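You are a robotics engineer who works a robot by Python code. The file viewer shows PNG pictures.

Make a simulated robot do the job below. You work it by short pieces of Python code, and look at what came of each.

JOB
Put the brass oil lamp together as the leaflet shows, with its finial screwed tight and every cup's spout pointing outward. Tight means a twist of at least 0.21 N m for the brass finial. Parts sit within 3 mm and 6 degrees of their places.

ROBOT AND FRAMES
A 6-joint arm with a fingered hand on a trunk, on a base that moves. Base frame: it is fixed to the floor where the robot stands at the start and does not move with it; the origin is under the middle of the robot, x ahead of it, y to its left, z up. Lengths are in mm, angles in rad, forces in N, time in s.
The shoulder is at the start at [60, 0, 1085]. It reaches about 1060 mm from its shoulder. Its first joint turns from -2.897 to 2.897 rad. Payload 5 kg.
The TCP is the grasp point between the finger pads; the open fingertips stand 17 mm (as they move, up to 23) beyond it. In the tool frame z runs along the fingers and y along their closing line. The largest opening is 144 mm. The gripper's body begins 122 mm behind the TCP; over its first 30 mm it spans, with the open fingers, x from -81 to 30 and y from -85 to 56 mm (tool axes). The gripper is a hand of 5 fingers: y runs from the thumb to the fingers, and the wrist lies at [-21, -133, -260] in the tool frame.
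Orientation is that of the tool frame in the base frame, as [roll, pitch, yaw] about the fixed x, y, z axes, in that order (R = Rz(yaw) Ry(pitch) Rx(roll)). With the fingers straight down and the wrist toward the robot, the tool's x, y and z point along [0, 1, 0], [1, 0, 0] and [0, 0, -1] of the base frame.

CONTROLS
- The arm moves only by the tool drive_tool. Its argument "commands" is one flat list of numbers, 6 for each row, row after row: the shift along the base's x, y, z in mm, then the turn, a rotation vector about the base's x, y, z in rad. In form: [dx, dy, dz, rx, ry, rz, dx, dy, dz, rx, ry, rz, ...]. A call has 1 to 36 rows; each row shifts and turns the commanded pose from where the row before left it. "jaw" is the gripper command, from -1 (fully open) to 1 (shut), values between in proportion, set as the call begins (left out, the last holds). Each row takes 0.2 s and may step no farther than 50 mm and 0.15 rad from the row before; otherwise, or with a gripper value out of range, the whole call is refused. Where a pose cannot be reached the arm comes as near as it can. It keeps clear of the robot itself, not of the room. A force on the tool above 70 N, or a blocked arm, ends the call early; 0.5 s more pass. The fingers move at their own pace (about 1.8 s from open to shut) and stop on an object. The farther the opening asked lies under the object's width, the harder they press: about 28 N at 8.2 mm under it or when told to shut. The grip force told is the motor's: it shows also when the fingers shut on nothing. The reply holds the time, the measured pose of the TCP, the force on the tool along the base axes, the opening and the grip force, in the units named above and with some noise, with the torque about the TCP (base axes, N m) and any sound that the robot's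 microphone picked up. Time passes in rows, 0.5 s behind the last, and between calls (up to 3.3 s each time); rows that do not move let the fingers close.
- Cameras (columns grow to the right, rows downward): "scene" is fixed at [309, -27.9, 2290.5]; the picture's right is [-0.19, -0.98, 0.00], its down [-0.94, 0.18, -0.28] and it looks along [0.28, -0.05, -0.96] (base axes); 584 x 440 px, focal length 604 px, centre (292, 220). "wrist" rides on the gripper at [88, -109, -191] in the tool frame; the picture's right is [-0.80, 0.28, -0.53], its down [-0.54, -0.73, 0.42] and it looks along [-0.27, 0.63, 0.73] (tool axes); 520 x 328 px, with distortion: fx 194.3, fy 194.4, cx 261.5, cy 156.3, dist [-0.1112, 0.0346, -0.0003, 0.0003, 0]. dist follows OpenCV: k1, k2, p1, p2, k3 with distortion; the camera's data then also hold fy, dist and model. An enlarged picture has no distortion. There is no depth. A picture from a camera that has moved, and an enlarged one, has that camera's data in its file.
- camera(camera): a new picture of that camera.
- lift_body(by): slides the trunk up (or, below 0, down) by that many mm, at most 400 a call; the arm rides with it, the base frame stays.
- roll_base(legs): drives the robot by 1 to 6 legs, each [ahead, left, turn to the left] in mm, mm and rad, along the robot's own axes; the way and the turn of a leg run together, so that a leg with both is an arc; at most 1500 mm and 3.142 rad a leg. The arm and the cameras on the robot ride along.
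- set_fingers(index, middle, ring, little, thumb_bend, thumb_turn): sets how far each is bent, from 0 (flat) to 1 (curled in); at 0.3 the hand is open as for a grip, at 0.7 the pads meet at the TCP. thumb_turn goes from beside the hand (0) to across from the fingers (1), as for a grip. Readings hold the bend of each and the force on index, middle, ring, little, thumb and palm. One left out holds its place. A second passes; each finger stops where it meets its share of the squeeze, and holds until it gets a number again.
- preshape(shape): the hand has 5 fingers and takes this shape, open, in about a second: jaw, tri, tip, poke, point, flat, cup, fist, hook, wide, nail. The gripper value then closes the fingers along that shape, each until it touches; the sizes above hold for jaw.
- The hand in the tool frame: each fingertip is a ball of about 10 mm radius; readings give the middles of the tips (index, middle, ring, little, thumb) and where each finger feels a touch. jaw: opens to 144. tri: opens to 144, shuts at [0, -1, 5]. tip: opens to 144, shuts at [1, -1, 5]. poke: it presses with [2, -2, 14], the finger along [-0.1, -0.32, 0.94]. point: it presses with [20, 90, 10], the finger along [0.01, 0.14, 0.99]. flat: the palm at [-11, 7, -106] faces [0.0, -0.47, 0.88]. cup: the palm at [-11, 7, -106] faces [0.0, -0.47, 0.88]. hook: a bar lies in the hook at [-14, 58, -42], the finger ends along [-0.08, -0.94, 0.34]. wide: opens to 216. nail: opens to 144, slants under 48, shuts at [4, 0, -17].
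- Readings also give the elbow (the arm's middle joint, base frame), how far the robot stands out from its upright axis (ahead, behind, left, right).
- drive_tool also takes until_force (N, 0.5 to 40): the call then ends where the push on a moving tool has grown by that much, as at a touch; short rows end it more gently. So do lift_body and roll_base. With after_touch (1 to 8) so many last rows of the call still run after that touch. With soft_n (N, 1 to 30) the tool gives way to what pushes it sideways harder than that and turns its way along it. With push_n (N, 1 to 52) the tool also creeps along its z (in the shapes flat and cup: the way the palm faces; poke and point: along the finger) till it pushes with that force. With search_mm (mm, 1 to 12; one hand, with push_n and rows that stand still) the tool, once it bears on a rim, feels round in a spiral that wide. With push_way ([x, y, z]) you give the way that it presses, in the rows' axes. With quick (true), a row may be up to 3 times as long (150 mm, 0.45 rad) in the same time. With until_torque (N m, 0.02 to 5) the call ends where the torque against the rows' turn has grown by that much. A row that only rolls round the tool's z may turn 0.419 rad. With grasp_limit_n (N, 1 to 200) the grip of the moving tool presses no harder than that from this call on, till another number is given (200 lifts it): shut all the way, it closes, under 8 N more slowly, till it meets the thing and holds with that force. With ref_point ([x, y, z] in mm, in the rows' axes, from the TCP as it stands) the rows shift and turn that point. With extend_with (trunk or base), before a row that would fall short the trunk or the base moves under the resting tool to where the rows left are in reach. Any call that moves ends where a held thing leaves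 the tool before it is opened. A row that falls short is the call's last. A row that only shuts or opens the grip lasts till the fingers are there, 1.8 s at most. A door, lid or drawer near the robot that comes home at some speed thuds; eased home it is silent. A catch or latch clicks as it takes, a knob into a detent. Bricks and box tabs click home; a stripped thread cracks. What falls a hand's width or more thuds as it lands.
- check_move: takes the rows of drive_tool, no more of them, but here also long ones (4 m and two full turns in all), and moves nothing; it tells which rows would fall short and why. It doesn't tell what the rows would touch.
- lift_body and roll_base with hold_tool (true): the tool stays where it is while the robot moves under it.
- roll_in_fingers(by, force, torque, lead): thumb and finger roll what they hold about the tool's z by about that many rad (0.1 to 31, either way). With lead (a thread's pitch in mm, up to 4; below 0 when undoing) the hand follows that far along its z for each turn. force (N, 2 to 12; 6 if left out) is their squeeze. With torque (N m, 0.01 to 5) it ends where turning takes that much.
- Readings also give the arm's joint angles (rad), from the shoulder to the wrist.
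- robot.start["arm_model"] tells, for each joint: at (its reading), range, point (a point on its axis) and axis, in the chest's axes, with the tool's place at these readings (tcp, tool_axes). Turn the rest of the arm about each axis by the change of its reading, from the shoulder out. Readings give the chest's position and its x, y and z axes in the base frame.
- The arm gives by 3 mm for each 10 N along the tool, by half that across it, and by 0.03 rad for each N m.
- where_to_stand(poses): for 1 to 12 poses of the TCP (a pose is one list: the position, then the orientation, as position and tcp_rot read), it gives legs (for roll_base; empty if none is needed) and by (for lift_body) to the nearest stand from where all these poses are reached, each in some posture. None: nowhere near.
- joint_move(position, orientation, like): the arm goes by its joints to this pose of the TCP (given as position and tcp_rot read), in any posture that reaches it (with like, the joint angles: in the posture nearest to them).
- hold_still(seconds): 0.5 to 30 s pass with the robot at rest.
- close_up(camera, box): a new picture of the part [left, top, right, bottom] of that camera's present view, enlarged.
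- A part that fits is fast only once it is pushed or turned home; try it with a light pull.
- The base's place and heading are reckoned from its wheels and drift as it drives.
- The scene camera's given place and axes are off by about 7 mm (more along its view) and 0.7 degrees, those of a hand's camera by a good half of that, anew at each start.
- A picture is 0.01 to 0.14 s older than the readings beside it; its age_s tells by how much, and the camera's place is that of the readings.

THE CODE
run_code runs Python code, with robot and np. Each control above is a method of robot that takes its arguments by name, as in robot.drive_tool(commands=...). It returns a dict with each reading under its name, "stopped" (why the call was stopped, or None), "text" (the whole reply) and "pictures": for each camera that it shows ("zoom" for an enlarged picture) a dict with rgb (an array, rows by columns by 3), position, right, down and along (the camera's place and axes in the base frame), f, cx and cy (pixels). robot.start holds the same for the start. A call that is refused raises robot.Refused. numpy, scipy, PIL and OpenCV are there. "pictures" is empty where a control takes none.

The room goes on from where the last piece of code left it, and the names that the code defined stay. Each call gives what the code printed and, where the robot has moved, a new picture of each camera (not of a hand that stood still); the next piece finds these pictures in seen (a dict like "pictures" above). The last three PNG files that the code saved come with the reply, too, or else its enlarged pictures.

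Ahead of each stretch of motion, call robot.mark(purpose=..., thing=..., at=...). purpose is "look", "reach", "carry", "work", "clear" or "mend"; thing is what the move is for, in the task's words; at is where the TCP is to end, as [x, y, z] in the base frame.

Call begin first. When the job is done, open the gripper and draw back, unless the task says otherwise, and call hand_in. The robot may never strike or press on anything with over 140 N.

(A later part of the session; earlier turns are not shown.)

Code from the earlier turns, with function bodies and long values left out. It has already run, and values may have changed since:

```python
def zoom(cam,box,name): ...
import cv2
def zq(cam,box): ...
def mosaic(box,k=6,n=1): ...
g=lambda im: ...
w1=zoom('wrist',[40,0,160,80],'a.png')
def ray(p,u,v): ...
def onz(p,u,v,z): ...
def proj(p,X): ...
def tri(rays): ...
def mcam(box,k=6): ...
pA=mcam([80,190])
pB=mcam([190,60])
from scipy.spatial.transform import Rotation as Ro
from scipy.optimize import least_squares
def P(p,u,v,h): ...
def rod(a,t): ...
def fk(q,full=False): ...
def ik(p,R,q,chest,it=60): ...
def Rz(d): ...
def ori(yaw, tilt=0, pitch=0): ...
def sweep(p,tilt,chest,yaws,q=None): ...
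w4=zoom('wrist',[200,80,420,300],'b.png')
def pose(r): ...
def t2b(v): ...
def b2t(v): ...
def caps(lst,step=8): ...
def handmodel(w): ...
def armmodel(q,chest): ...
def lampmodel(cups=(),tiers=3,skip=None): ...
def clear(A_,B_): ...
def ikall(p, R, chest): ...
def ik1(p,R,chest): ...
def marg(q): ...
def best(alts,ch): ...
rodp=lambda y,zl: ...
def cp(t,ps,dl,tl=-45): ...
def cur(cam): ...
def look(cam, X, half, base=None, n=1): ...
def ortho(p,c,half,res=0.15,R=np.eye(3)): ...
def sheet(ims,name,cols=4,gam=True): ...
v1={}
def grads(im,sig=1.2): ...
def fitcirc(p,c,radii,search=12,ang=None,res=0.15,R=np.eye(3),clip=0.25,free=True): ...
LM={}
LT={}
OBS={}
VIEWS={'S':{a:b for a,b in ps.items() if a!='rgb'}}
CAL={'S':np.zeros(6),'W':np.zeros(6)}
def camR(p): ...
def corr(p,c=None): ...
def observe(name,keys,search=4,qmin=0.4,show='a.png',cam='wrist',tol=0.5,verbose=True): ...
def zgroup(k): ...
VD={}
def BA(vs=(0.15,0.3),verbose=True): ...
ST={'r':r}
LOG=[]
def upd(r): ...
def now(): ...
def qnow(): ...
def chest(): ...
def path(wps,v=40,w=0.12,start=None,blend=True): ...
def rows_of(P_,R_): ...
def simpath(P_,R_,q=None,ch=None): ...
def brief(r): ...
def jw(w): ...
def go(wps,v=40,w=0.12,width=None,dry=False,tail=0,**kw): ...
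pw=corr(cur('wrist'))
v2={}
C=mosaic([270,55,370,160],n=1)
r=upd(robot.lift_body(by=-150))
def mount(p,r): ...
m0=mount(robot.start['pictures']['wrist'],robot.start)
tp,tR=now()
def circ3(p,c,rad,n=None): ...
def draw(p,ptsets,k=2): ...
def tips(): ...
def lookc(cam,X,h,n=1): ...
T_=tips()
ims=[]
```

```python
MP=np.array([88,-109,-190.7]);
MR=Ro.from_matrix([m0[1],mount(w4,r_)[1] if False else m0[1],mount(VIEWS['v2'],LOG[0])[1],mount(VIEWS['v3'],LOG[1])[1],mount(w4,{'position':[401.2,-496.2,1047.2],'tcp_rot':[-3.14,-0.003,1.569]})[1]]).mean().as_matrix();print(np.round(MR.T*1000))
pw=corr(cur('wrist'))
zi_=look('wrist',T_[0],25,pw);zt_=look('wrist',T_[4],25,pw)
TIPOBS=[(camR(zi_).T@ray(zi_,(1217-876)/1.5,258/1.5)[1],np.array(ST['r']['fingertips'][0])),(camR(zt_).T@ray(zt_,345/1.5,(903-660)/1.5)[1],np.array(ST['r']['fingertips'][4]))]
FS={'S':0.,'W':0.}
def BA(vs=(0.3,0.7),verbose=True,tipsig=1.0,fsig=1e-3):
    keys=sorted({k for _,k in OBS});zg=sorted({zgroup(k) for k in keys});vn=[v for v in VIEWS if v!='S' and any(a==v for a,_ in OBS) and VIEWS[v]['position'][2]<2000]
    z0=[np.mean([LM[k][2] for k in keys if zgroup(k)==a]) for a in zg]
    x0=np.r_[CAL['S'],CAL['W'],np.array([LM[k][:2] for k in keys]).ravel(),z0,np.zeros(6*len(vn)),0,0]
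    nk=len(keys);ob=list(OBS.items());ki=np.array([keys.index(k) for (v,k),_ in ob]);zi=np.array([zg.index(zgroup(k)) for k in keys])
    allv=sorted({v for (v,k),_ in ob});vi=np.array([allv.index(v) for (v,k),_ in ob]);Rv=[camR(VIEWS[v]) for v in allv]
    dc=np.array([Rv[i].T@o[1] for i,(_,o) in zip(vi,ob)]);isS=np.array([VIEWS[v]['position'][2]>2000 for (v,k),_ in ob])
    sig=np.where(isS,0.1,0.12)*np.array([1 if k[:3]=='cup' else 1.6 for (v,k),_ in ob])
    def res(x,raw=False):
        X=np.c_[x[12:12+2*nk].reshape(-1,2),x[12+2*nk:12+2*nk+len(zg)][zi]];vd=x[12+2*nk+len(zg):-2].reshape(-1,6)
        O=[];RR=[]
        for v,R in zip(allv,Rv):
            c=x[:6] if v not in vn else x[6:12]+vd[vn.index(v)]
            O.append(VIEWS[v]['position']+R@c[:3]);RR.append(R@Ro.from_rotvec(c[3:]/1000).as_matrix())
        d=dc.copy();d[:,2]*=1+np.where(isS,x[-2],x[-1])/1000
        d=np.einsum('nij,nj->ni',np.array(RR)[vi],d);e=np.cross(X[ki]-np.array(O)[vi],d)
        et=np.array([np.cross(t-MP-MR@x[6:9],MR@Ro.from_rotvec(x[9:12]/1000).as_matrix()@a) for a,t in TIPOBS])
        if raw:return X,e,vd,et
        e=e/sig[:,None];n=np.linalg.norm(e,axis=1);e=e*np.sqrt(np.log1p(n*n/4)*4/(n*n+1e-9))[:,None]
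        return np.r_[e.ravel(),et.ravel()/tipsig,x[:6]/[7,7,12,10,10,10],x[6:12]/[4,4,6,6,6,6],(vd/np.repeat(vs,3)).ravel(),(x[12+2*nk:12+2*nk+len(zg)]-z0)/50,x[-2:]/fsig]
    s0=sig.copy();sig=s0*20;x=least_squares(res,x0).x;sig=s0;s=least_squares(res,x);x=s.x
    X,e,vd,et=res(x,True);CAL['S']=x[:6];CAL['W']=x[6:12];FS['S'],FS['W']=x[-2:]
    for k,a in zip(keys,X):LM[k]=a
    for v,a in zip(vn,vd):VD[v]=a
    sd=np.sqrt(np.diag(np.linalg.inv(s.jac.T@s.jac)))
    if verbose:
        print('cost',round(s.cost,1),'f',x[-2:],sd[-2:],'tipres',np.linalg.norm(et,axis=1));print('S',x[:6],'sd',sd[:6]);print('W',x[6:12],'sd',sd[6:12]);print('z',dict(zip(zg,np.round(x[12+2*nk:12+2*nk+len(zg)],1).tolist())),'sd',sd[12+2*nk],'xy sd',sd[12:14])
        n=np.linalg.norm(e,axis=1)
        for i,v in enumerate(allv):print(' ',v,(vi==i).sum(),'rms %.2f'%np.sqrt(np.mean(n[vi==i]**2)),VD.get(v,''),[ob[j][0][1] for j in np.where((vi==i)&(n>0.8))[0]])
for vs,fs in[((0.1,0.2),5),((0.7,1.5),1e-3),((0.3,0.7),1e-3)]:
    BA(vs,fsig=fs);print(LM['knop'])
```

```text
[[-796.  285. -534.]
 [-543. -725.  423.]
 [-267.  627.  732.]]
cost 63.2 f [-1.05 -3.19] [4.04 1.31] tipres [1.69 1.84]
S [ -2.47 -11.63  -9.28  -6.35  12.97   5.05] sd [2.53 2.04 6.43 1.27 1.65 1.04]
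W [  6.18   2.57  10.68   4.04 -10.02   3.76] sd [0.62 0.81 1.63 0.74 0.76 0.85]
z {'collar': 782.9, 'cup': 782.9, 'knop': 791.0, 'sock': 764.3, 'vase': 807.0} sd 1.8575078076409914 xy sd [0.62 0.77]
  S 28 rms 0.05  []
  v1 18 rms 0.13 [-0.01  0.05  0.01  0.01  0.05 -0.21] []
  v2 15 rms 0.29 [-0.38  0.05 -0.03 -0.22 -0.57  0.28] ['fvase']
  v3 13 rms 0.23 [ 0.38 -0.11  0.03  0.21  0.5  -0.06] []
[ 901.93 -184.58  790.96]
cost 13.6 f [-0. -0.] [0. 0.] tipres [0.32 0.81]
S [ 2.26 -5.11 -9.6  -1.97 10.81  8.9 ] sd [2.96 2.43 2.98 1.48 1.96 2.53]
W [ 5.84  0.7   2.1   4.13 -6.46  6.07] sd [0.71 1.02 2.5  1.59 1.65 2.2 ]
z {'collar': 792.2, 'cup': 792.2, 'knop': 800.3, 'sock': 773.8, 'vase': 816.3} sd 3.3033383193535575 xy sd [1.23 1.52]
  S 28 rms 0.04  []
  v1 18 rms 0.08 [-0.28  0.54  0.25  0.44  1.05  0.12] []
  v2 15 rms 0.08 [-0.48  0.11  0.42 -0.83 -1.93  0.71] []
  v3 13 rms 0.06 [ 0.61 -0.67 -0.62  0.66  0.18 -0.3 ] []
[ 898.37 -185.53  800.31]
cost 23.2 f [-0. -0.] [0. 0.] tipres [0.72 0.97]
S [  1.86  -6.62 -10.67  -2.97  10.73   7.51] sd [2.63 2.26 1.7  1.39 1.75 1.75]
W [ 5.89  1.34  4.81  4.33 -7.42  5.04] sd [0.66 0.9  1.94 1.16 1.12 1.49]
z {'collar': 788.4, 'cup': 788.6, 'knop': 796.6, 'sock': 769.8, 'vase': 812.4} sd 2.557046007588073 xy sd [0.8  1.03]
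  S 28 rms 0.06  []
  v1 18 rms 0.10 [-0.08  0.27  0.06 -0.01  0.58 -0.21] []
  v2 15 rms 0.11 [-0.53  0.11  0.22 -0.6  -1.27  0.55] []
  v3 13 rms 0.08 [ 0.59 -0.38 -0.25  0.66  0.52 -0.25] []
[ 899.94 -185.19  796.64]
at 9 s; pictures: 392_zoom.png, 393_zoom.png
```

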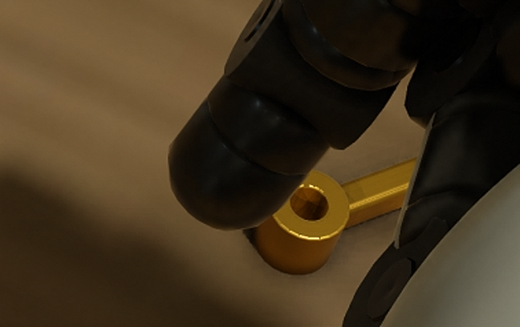

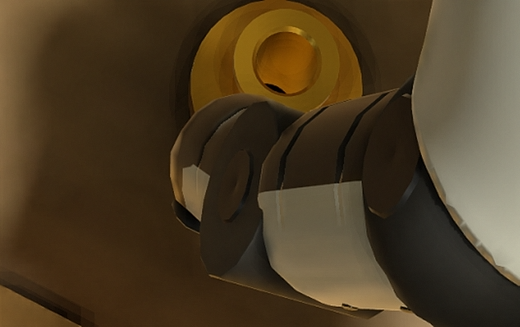

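```python
np.set_printoptions(precision=4)
for a,b in[(VIEWS['v2'],v2['tip']),(VIEWS['v3'],cur('wrist')),(VIEWS['v3'],seen['wrist']),(robot.start['pictures']['wrist'],w1)]:
    print(a['position'],b['position'],a['along'],b['along'],a['right'],b['right'],a.get('age_s'),b.get('age_s'))
np.set_printoptions(precision=2)
print(LOG[0]['tcp_rot'],LOG[1]['tcp_rot'],LOG[0]['joint angles'],LOG[1]['joint angles'])
print(robot.check_move(commands=[0,0,0,0,0,0]))
```

```text
[ 790.1 -209.6 1244.9] [ 790.1 -209.6 1244.9] [ 0.58    0.2346 -0.7801] [ 0.58    0.2346 -0.7801] [ 0.5862 -0.7852  0.1997] [ 0.5862 -0.7852  0.1997] 0.085 0.085
[ 789.  -210.1 1093.6] [ 789.  -210.1 1093.6] [ 0.5789  0.2354 -0.7806] [ 0.5789  0.2354 -0.7806] [ 0.5862 -0.7857  0.1979] [ 0.5862 -0.7857  0.1979] 0.09 0.09
[ 789.  -210.1 1093.6] [ 789.  -210.1 1093.6] [ 0.5789  0.2354 -0.7806] [ 0.5789  0.2354 -0.7806] [ 0.5862 -0.7857  0.1979] [ 0.5862 -0.7857  0.1979] 0.09 0.09
[ 292.3 -409.  1237.4] [ 292.3 -409.  1237.4] [ 0.6252 -0.2651 -0.734 ] [ 0.6252 -0.2651 -0.734 ] [ 0.2852 -0.7979  0.5311] [ 0.2852 -0.7979  0.5311] 0.104 0.104
[-3.137, -0.381, 1.916] [-3.137, -0.381, 1.914] [0.524, 0.534, 0.0, 1.375, 0.398, 1.374, -1.435] [0.525, 0.536, 0.0, 1.375, 0.4, 1.374, -1.436]
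{'stopped': None, 'text': 'every row is in reach\nfingertips at the last pose, as now bent (base frame): [[936.0, -163.0, 878.0], [902.0, -218.0, 941.0], [906.0, -243.0, 944.0], [910.0, -260.0, 946.0], [849.0, -196.0, 880.0]]', 'every row is in reach': '', 'fingertips at the last pose, as now bent (base frame)': [[936.0, -163.0, 878.0], [902.0, -218.0, 941.0], [906.0, -243.0, 944.0], [910.0, -260.0, 946.0], [849.0, -196.0, 880.0]], 'pictures': {}}
at 9 s; pictures: scene, wrist
```

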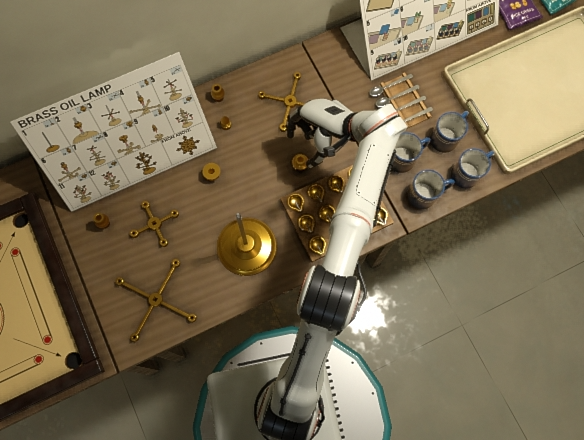

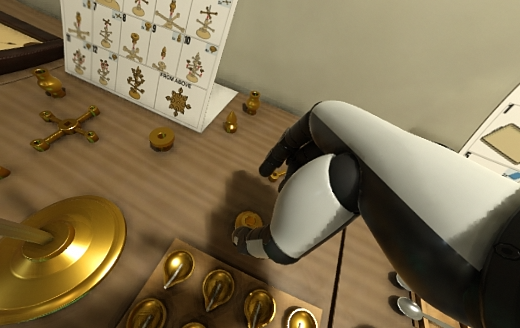

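```python
BA((0.5,1.2),verbose=False);print(CAL,LM['knop'],LM['mid0'])
def cv_(p,v): return corr(p,CAL['W']+VD[v])
def side(p,c,half=40,res=0.12):
    # picture on the plane through c facing the camera, with world-up up
    d=np.array(c)-p['position'];d/=np.linalg.norm(d);lf=np.cross([0,0,1],d);lf/=np.linalg.norm(lf);up=np.cross(d,lf)
    R=np.c_[up,lf,-d];n=int(2*half/res)
    return dict(rgb=ortho(p,c,half,res,R),position=p['position'],right=-lf,down=-up,along=d,f=np.linalg.norm(np.array(c)-p['position'])/res,cx=half/res,cy=half/res)
def rings(p,xy,prof,k=1): return draw(p,[circ3(p,[*xy,z],r,[0,0,1]) for r,z in prof],k)
zs=LM['mid0'][2];ims=[]
c=LM['knop'];ims.append(rings(side(cv_(v1['knop'],'v1'),c-[0,0,20],32),c[:2],[(13,c[2]),(22,c[2]-18),(22,c[2]-24),(13,c[2]-42)]))
c=LM['lvase'];ims.append(rings(side(cv_(v2['lvase'],'v2'),c-[0,0,28],32),c[:2],[(13,c[2]),(10.5,c[2]-9),(18.3,c[2]-29),(13,c[2]-58)]))
c=LM['collar'];ims.append(rings(side(cv_(v1['collar'],'v1'),c-[0,0,15],32),c[:2],[(23.4,c[2]),(23.4,c[2]-8),(13,c[2]-34)]))
c=(LM['small0']+LM['small2'])/2;ims.append(rings(side(cv_(v2['small'],'v2'),c-[0,0,8],32),c[:2],[(17,c[2]),(17,c[2]-15)]))
c=LM['small1'];ims.append(rings(side(cv_(v2['small'],'v2'),c-[0,0,8],32),c[:2],[(9.6,c[2]),(9.6,c[2]-15)]))
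Sc=corr(pB);FT=tri([ray(Sc,205,338),ray(cv_(v1['fin'],'v1'),273,404-327),ray(cv_(v2['fin'],'v2'),1322-1040,433-327)]);print('finial tip',FT)
c=FT[0];ims.append(rings(side(cv_(v1['fin'],'v1'),c-[0,0,30],32),c[:2],[(11.5,c[2]-24),(14,zs),(14,zs-15)]))
sheet(ims,'a.png',3)
```

```text
{'S': array([  2.08,  -5.51, -10.02,  -2.24,  10.83,   8.51]), 'W': array([ 5.84,  0.86,  2.82,  4.17, -6.72,  5.78])} [ 898.81 -185.43  799.28] [1162.92 -231.63  772.65]
finial tip (array([1055.09,   -7.05,  814.84]), [0.3283063309566161, 0.2863266434467301, 0.2598937080179015])
at 9 s; pictures: a.png
```

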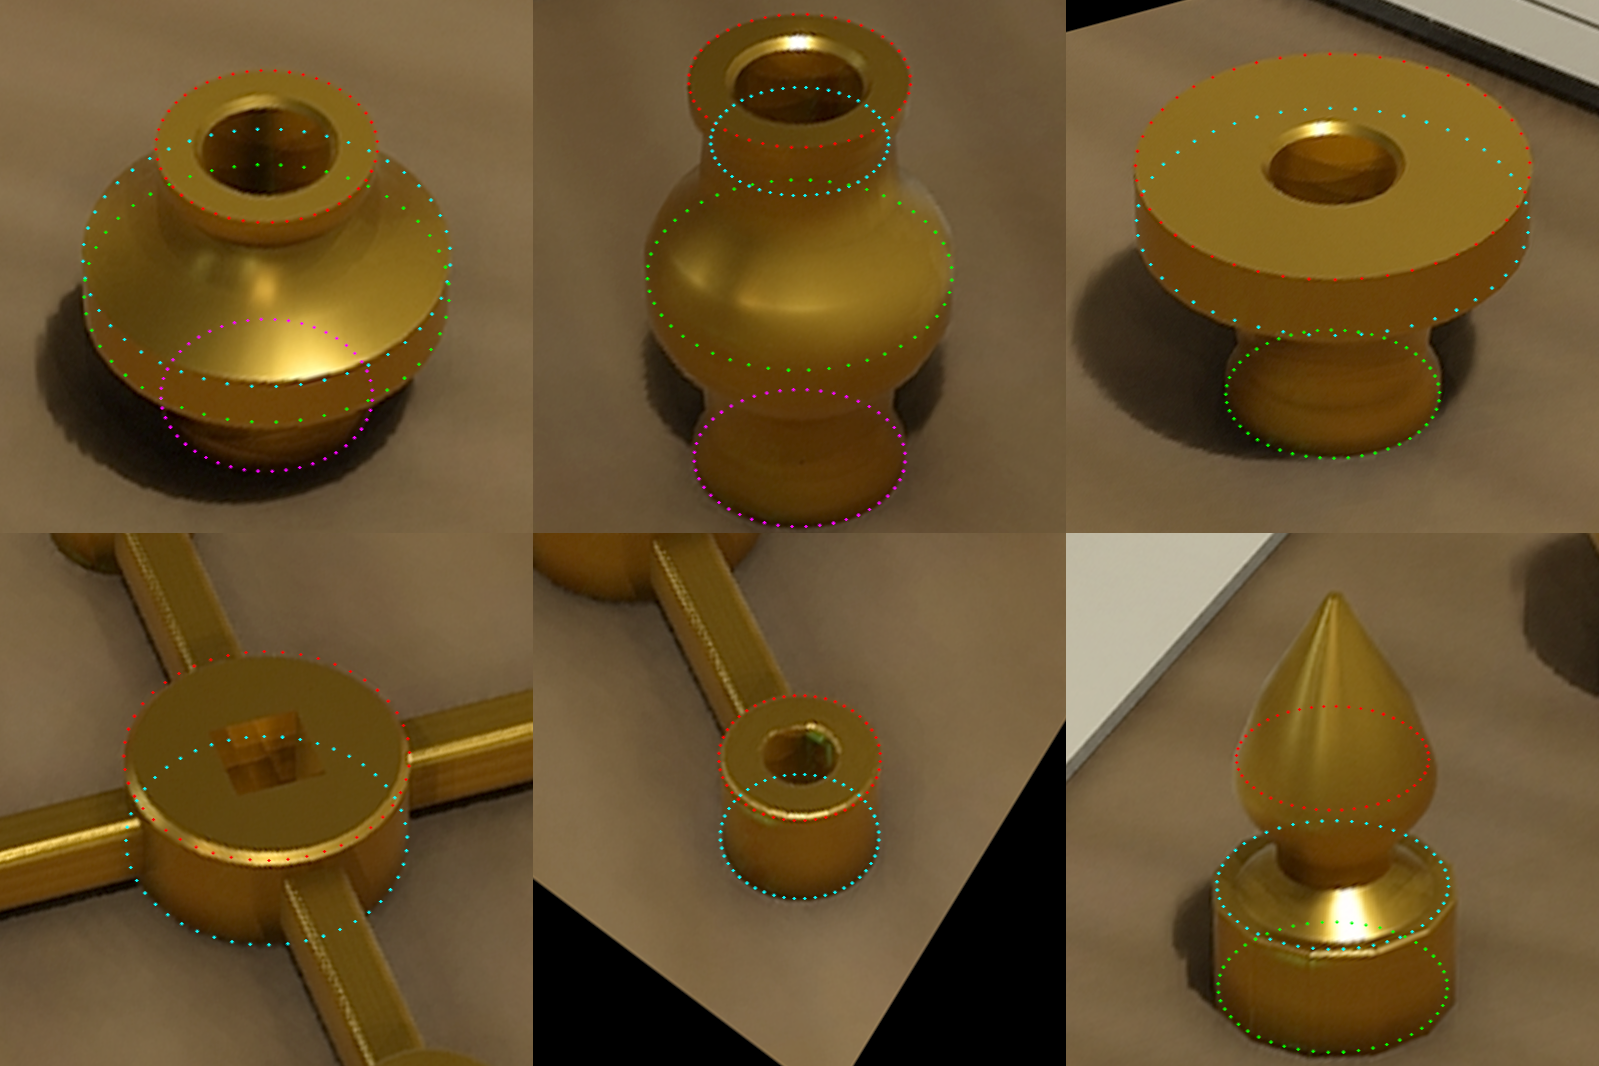

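```python
ps=corr(cur('scene'));zb=corr(look('scene',[701,-2,900],45,ps,n=6))
zf3=cv_(look('wrist',[701,-2,797],30,corr(cur('wrist')),n=3),'v3')
RS=zb
print(onz(Sc,334,1098,797),onz(corr(pA),948,146,1040))
c=onz(Sc,334,1098,797);ims=[];rays=[]
for p in(zb,cv_(v2['foot'],'v2'),zf3):
    f=fitcirc(p,c,[20.5],4);rays.append(f['ray']);print(f['C'],f['rad'],f['q']);ims.append(cv2.resize(f['vis'],(500,500)))
print(tri(rays));c=tri(rays)[0]
for p in(zb,cv_(v2['foot'],'v2'),zf3): ims.append(ortho(p,c,12.5,0.05))
sheet(ims,'a.png',3)
```

```text
[702.34  -1.07 797.  ] [ 705.77   -0.91 1040.  ]
[702.61  -1.   797.  ] [20.68] 0.5330344847108632
[701.86  -2.31 797.  ] [20.71] 0.31746499999296635
[702.06  -2.81 797.  ] [20.51] 0.3250149108121485
(array([702.06,  -1.62, 796.07]), [0.99641309965606, 0.46189376836738216, 0.5554734357324121])
at 9 s; pictures: a.png
```

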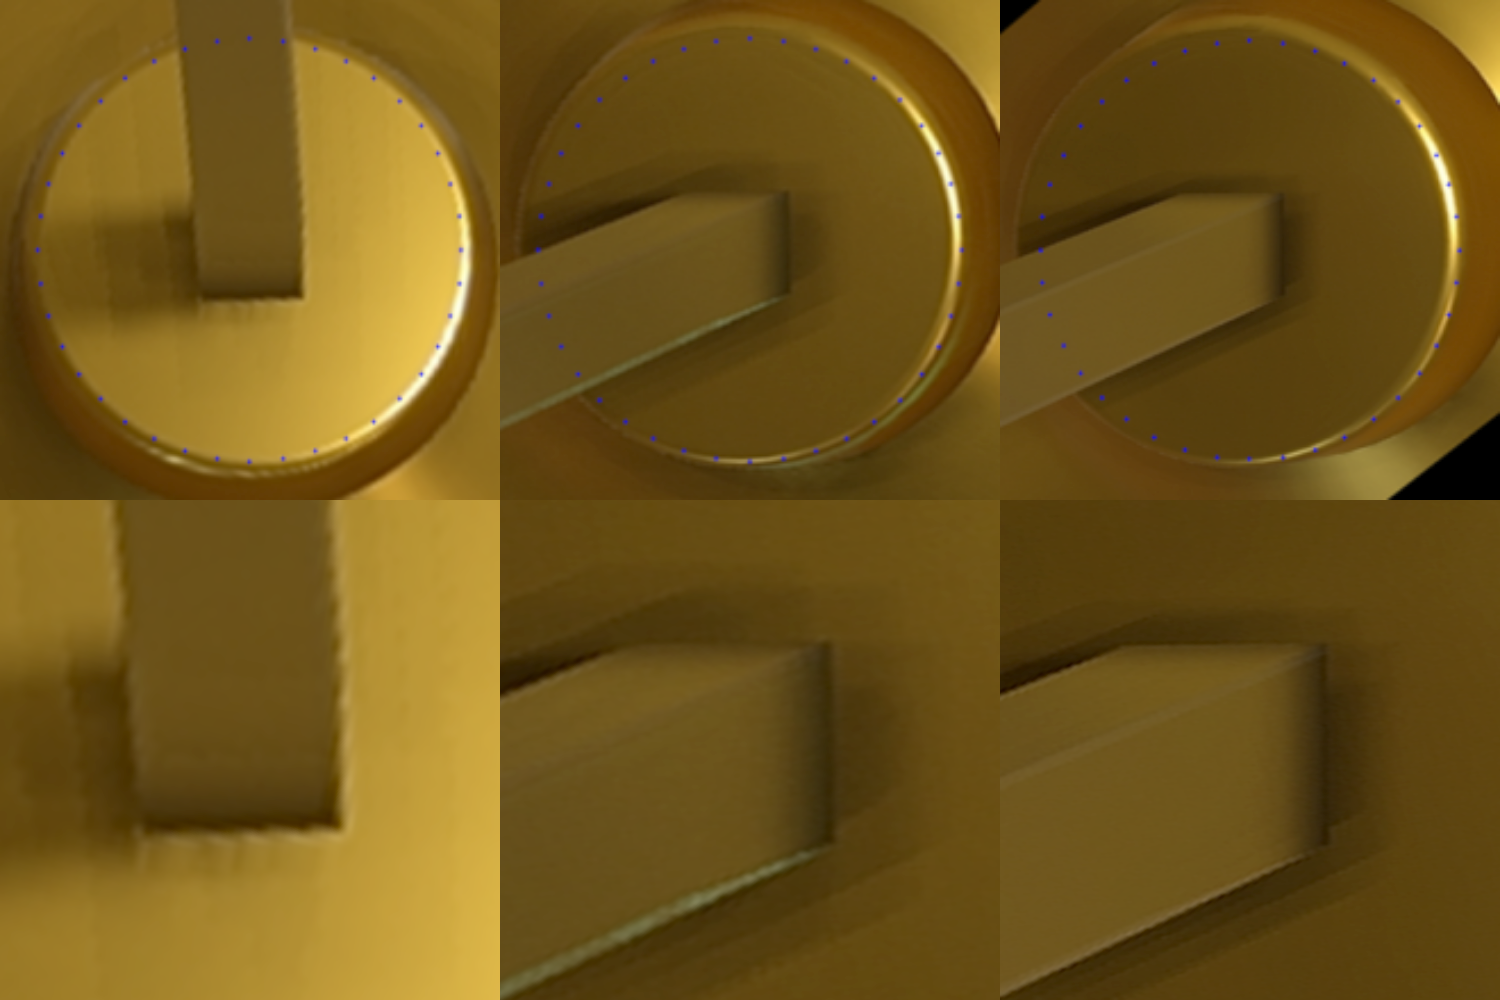

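```python
ROD=np.array([702.7,-1.2]);RODYAW=0.5
GP=np.array([0.1,-0.5,5.3])
def tcp_for(c,R,gp=None): return np.array(c,float)-R@(GP if gp is None else gp)
R=ori(20,22,2.2);c=LM['knop']-[0,0,21]
r=go([(tcp_for(c+[0,0,45],R),R),(tcp_for(c,R),R)],v=[30,18])
observe('v4',[k for k in LM if k[:3]!='mid'],search=4,tol=0.5,show='b.png')
BA((0.5,1.2));print(LM['knop'],tips()[[0,4]],tips()[[0,4]].mean(0))
def both(X,h=45,sets=lambda z:[],name='a.png',v=None,k=1.5):
    ims=[]
    for cam in('scene','wrist'):
        z=look(cam,X,h,corr(cur(cam)),2)
        if z is None:continue
        z=cv_(z,v) if (cam=='wrist' and v) else corr(z);ST[cam]=z;ims.append(draw(z,sets(z),k))
    sheet(ims,name,2)
both(c,55,lambda z:[circ3(z,t,9.5) for t in tips()[[0,4]]],v='v4')
```

```text
t 10.3 pos [898.4, -188.7, 782.3] F [-0.3, 0.0, -1.0] T [0.07, -0.04, 0.0] w 69.6 grip 0.0 ff 0.0 0.0 tips [-0.3, 46.1, 6.5] [0.5, -47.0, 4.0] stopped None
   ["joints allow a turn about the tool's z of: [2.618, -1.047]"]
   err [-1.41 -1.42 -0.87] [4.43 0.52 0.18] q [ 0.55  0.66  1.47  0.58  1.22 -1.61]
small0 [-1.9  0. ] q0.59; small1 [-2.   0.3] q0.63; cup0 [-2.  -0.2] q0.91; cup1 [-2.  -0.5] q0.95; cup2 [-1.9 -0.8] q0.72; fvase [-1.  0.] q0.67; knop [-1.6 -0.3] q0.91; collar [-1.6  0.1] q0.79
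cost 21.7 f [-0. -0.] [0. 0.] tipres [0.46 0.76]
S [ 1.27 -6.29 -7.62 -2.98 11.84  8.4 ] sd [2.75 2.32 2.04 1.41 1.79 2.03]
W [ 5.96  0.78  2.48  3.74 -7.16  5.81] sd [0.68 0.93 2.01 1.31 1.34 1.74]
z {'collar': 792.4, 'cup': 792.6, 'knop': 800.6, 'sock': 774.0, 'vase': 816.3} sd 2.431133603715412 xy sd [0.95 1.06]
  S 28 rms 0.05  []
  v1 18 rms 0.09 [-0.21  0.35  0.12  0.29  1.01 -0.24] []
  v2 15 rms 0.08 [-0.71  0.41  0.14 -1.5  -1.72  0.62] []
  v3 13 rms 0.07 [ 0.41 -0.26 -1.14  0.26  0.31 -0.3 ] []
  v4 8 rms 0.06 [ 0.44 -0.47  0.91  1.04 -0.09  0.25] []
[ 897.49 -185.87  800.59] [[ 941.17 -170.81  777.99]
 [ 853.72 -202.86  776.94]] [ 897.44 -186.83  777.46]
at 10 s; pictures: scene, wrist, b.png, a.png
```

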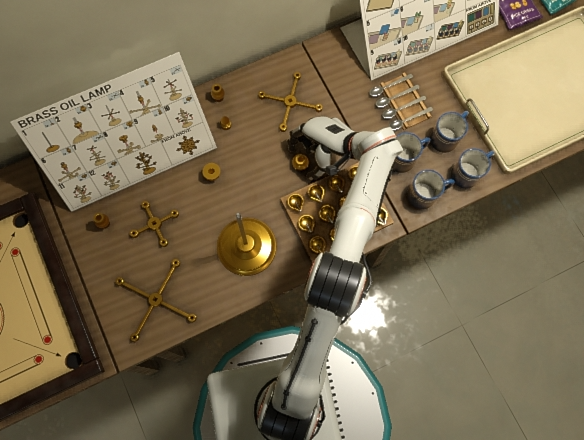

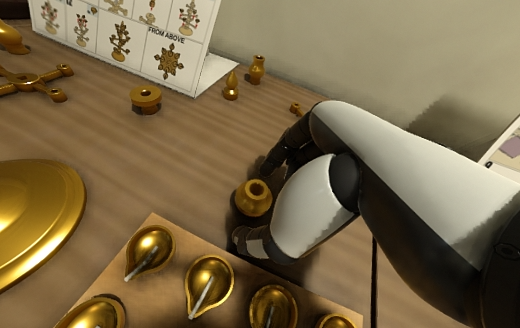

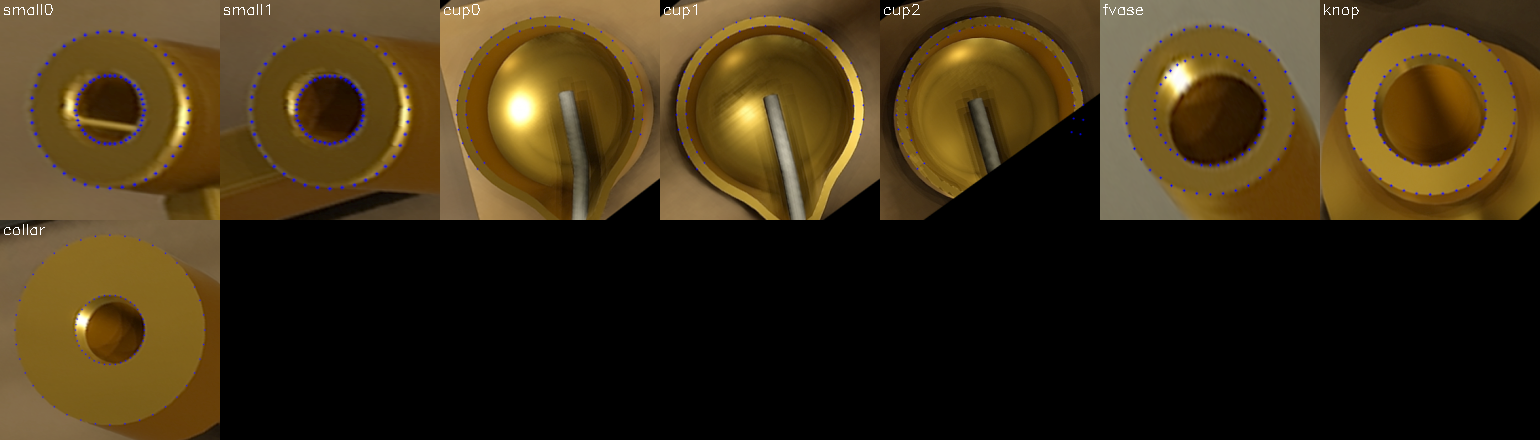

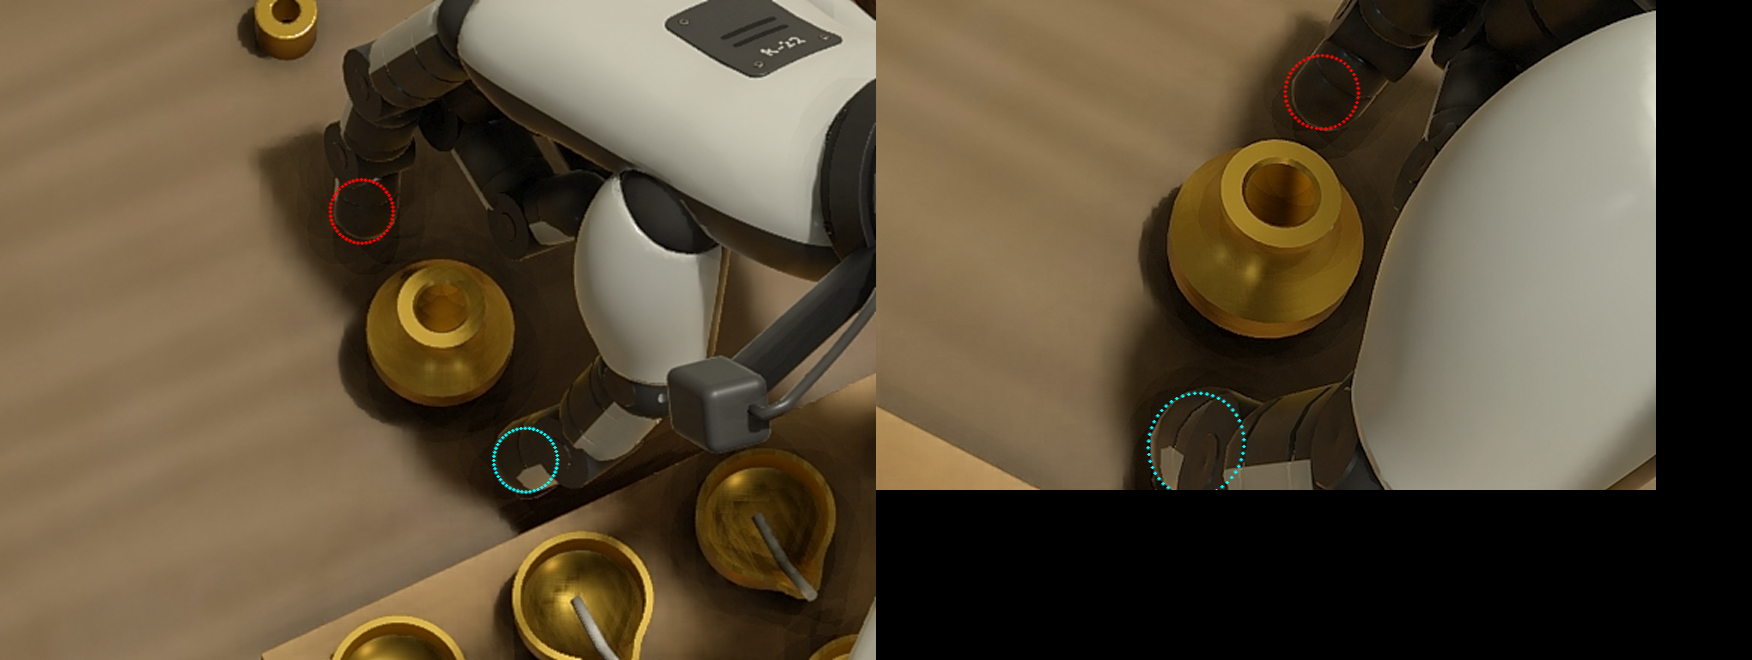

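```python
def rel(rows,**kw):
    rows=np.array([list(a)+[0]*(6-len(a)) for a in rows],float)
    r=upd(robot.drive_tool(commands=[float(x) for x in rows.ravel()],**kw));brief(r);return r
r=rel([[0,0.8,1.6]]+[[0]]*5,jaw=1,grasp_limit_n=14)
print(r['text'])
both(c,55,lambda z:[circ3(z,t,9.5) for t in tips()[[0,4]]])
```

```text
t 11.9 pos [898.1, -188.0, 783.3] F [1.6, 0.4, 0.8] T [0.0, -0.02, 0.01] w 36.8 grip 7.1 ff 1.0 0.2 tips [0.4, 26.7, 6.4] [0.1, -34.0, 3.9] stopped None
   ['mean force: [-0.1, 0.09, 0.26]', 'touch: [[0.6, 18.2, 6.5], -, -, -, -]', "joints allow a turn about the tool's z of: [2.618, -1.222]"]
time_s: 11.9
position: [898.1, -188.0, 783.3]
tcp_rot: [3.097, -0.386, 1.937]
wrist_force: [1.6, 0.4, 0.8]
mean force: [-0.1, 0.09, 0.26]
ft_torque: [0.0, -0.02, 0.01]
width: 36.8
grip_force: 7.1
shape: tip
bend: [0.6, 0.93, 0.95, 0.96, 0.57, 1.0]
finger forces: [1.0, 0.0, 0.0, 0.1, 0.2, 0.0]
fingertips: [[0.4, 26.7, 6.4], [-12.9, -5.3, -67.8], [-35.7, -10.2, -78.7], [-50.3, -12.7, -86.7], [0.1, -34.0, 3.9]]
touch: [[0.6, 18.2, 6.5], -, -, -, -]
joint angles: [0.541, 0.653, 0.0, 1.464, 0.576, 1.216, -1.599]
elbow: [486.3, -154.0, 1192.5]
joints allow a turn about the tool's z of: [2.618, -1.222]
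trunk travel left (down, up): [-344.0, 246.0]
robot x, y, heading: [217.6, -25.8, -0.003]
stands out: [762.0, 319.0, 319.0, 383.0]
chest position: [218.0, -28.6, 935.9]
chest axes: [[1.0, -0.0017, -0.0014], [0.0017, 1.0, 0.0004], [0.0014, -0.0004, 1.0]]
at 12 s; pictures: scene, wrist, a.png
```

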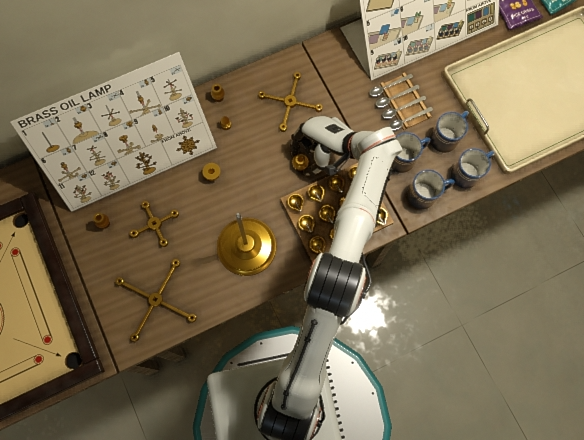

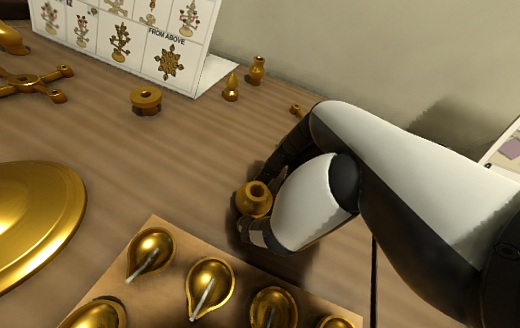

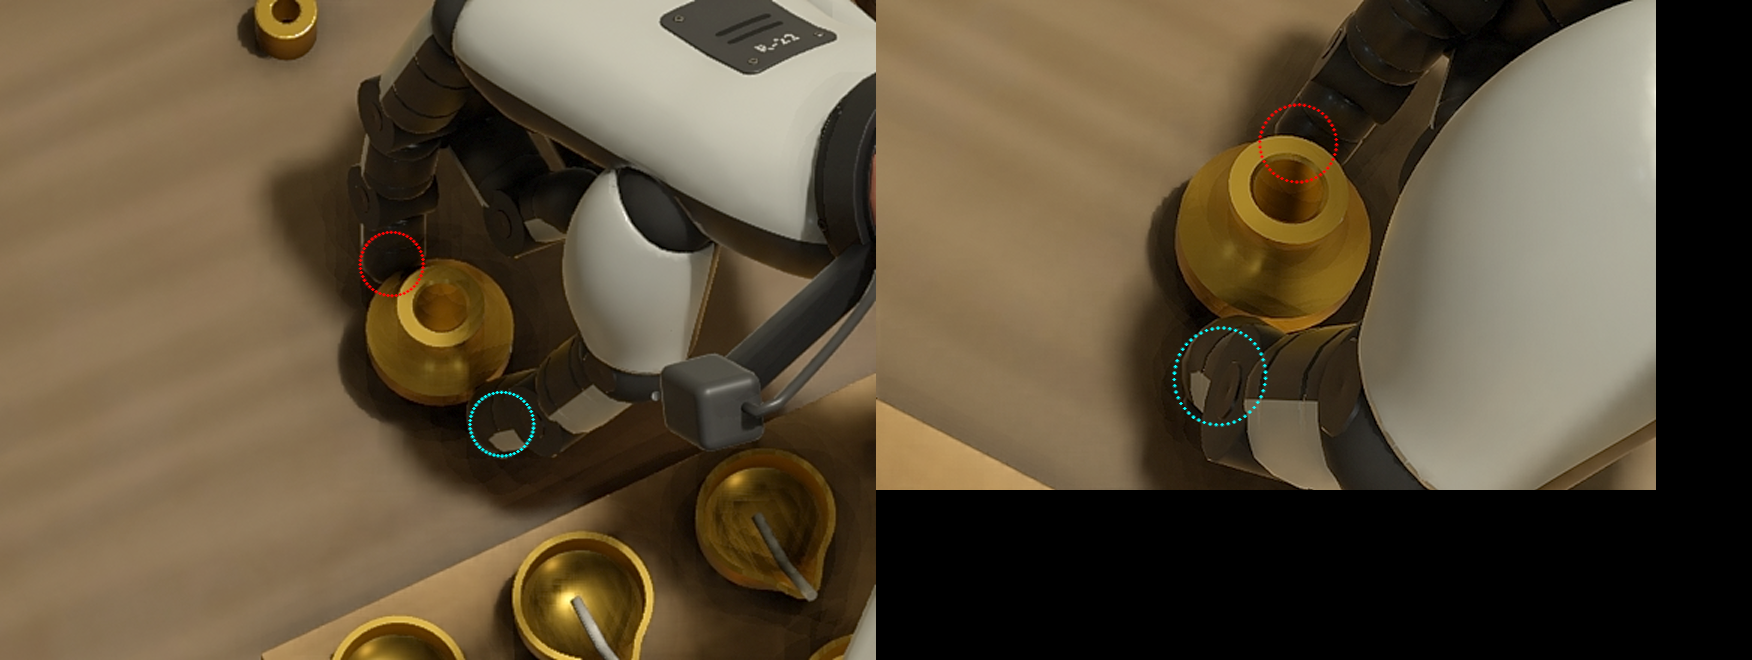

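```python
robot.mark(purpose='carry',thing='knop onto the rod',at=[703,-1,822])
r=rel([[0]]*2);print(r['touch'],r['finger forces'])
both(c,45,lambda z:[circ3(z,t,9) for t in tips()[[0,4]]]+[circ3(z,LM['knop'],13,[0,0,1])],k=1.7)
```

```text
t 12.8 pos [897.8, -188.0, 782.8] F [-0.5, 0.2, -0.5] T [-0.05, 0.02, -0.02] w 35.6 grip 13.8 ff 12.6 12.9 tips [1.5, 24.5, 6.2] [-0.2, -32.1, 3.6] stopped None
   ['mean force: [-0.2, -0.23, 0.19]', 'touch: [[2.1, 17.2, 6.4], -, -, -, [-0.8, -24.3, 4.3]]', "joints allow a turn about the tool's z of: [2.618, -1.222]"]
[[2.1, 17.2, 6.4], None, None, None, [-0.8, -24.3, 4.3]] [12.6, 0.1, 0.0, 0.1, 12.9, 0.0]
at 13 s; pictures: scene, wrist, a.png
```

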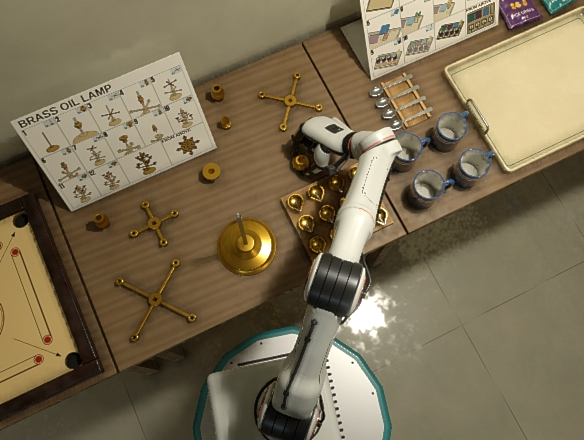

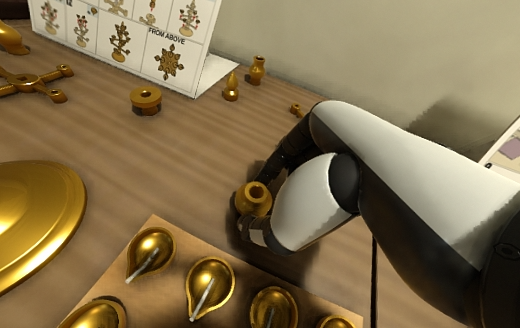

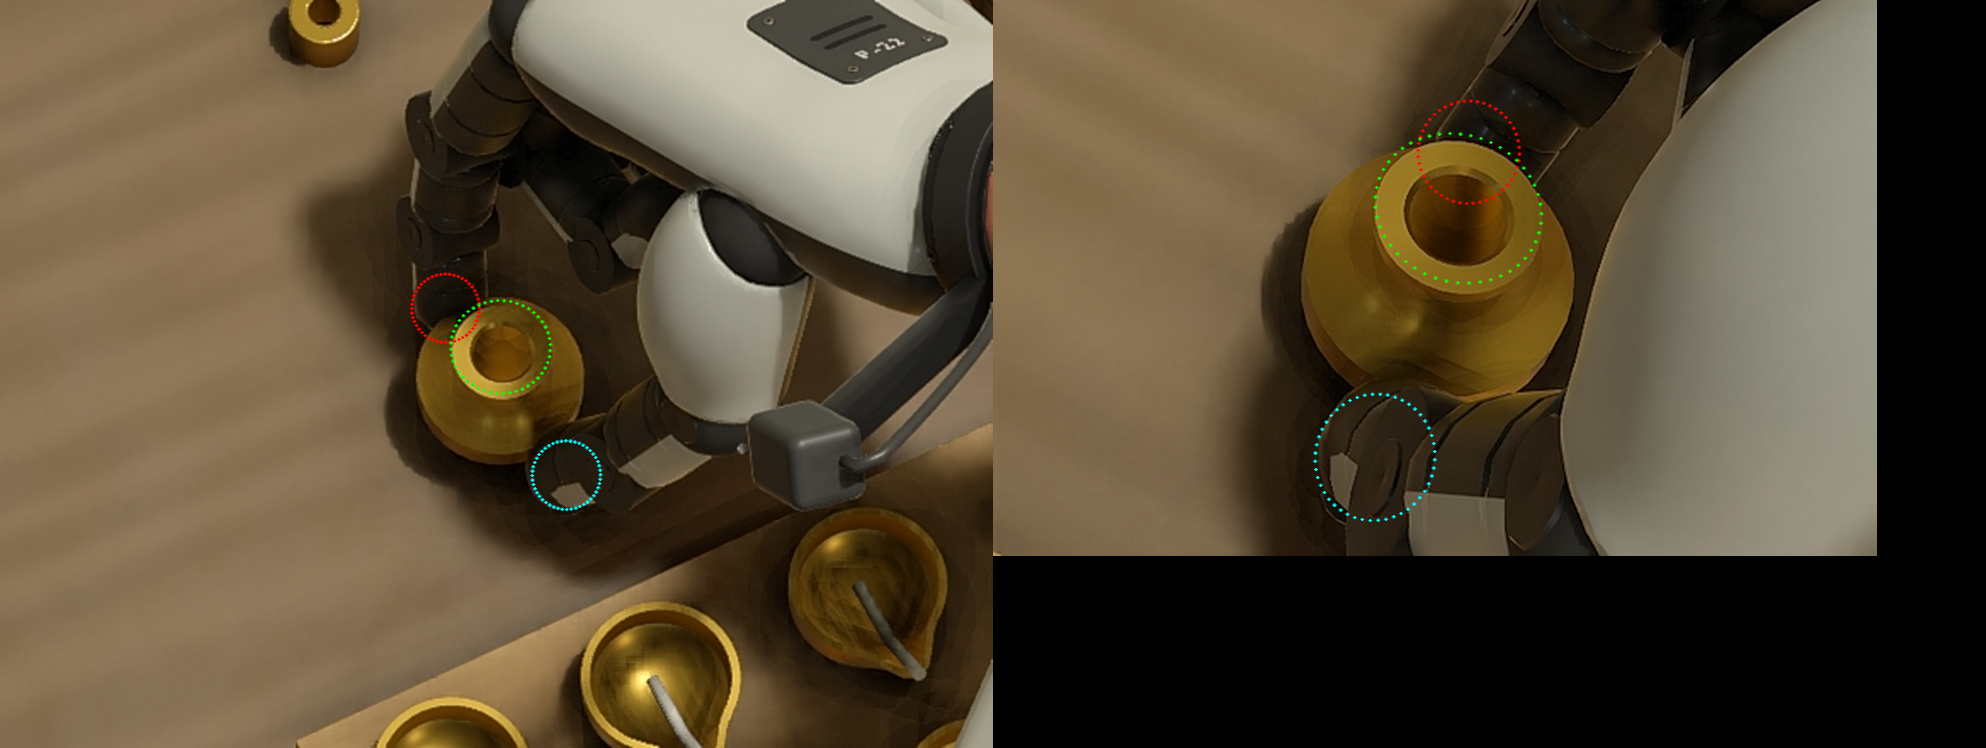

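```python
HELD={'knop':LM.pop('knop')};
for key in [k for k in OBS if k[1]=='knop']: OBS[(key[0],'knop0')]=OBS.pop(key)
LM['knop0']=HELD['knop'].copy();GONE={'knop0'}
ps=corr(cur('scene'));zb=corr(look('scene',[701,-2,900],45,ps,n=6))
ROD=onz(Sc,334,1098,798.5)[:2]+[0.36,-0.13];print(ROD)
f=fitcirc(zb,[*ROD,1051],[3.2],3,res=0.08);print(f['C'],f['rad'],f['q'])
OBS[('S','rodtip')]=ray(dict(zb,**{k:VIEWS['S'][k] for k in('position','right','down','along')}),*proj(zb,f['C']));LM['rodtip']=f['C'];LT['rodtip']=([3.2],None)
gp=np.array([0.65,-3.55,5.3]);R=ori(35,22,2.2);p0,R0=now()
r=go([(p0+[0,0,50],R0),([850,-140,1020],ori(28,22,2.2)),([770,-65,1092],R),(tcp_for([*ROD,1092],R,gp),R)],v=[25,45,40,25],tail=2)
print(r['touch'])
both([*ROD,1075],50,lambda z:[circ3(z,t,9) for t in tips()[[0,4]]]+[circ3(z,[*ROD,1051],3.2,[0,0,1]),circ3(z,[*ROD,1113],13,[0,0,1])],k=1.7)
```

```text
[702.31  -1.23]
[ 702.17   -1.77 1051.  ] [3.03] 0.8986806745339114
t 16.3 pos [705.4, 1.2, 1100.7] F [0.0, 0.1, -3.0] T [0.0, 0.02, -0.02] w 33.1 grip 14.1 ff 12.2 12.1 tips [-0.3, 25.0, 5.7] [0.1, -31.3, 4.1] stopped None
   ['mean force: [-0.21, 0.56, -2.42]', 'touch: [[1.6, 19.0, 6.1], -, -, -, [-0.6, -23.3, 3.7]]', "joints allow a turn about the tool's z of: [2.269, -1.047]"]
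   err [-1.15  2.62  3.9 ] [ 2.54 -2.95  2.26] q [ 0.38 -0.12  1.7   0.22  1.77 -1.46]
[[1.6, 19.0, 6.1], None, None, None, [-0.6, -23.3, 3.7]]
at 16 s; pictures: scene, wrist, a.png
```

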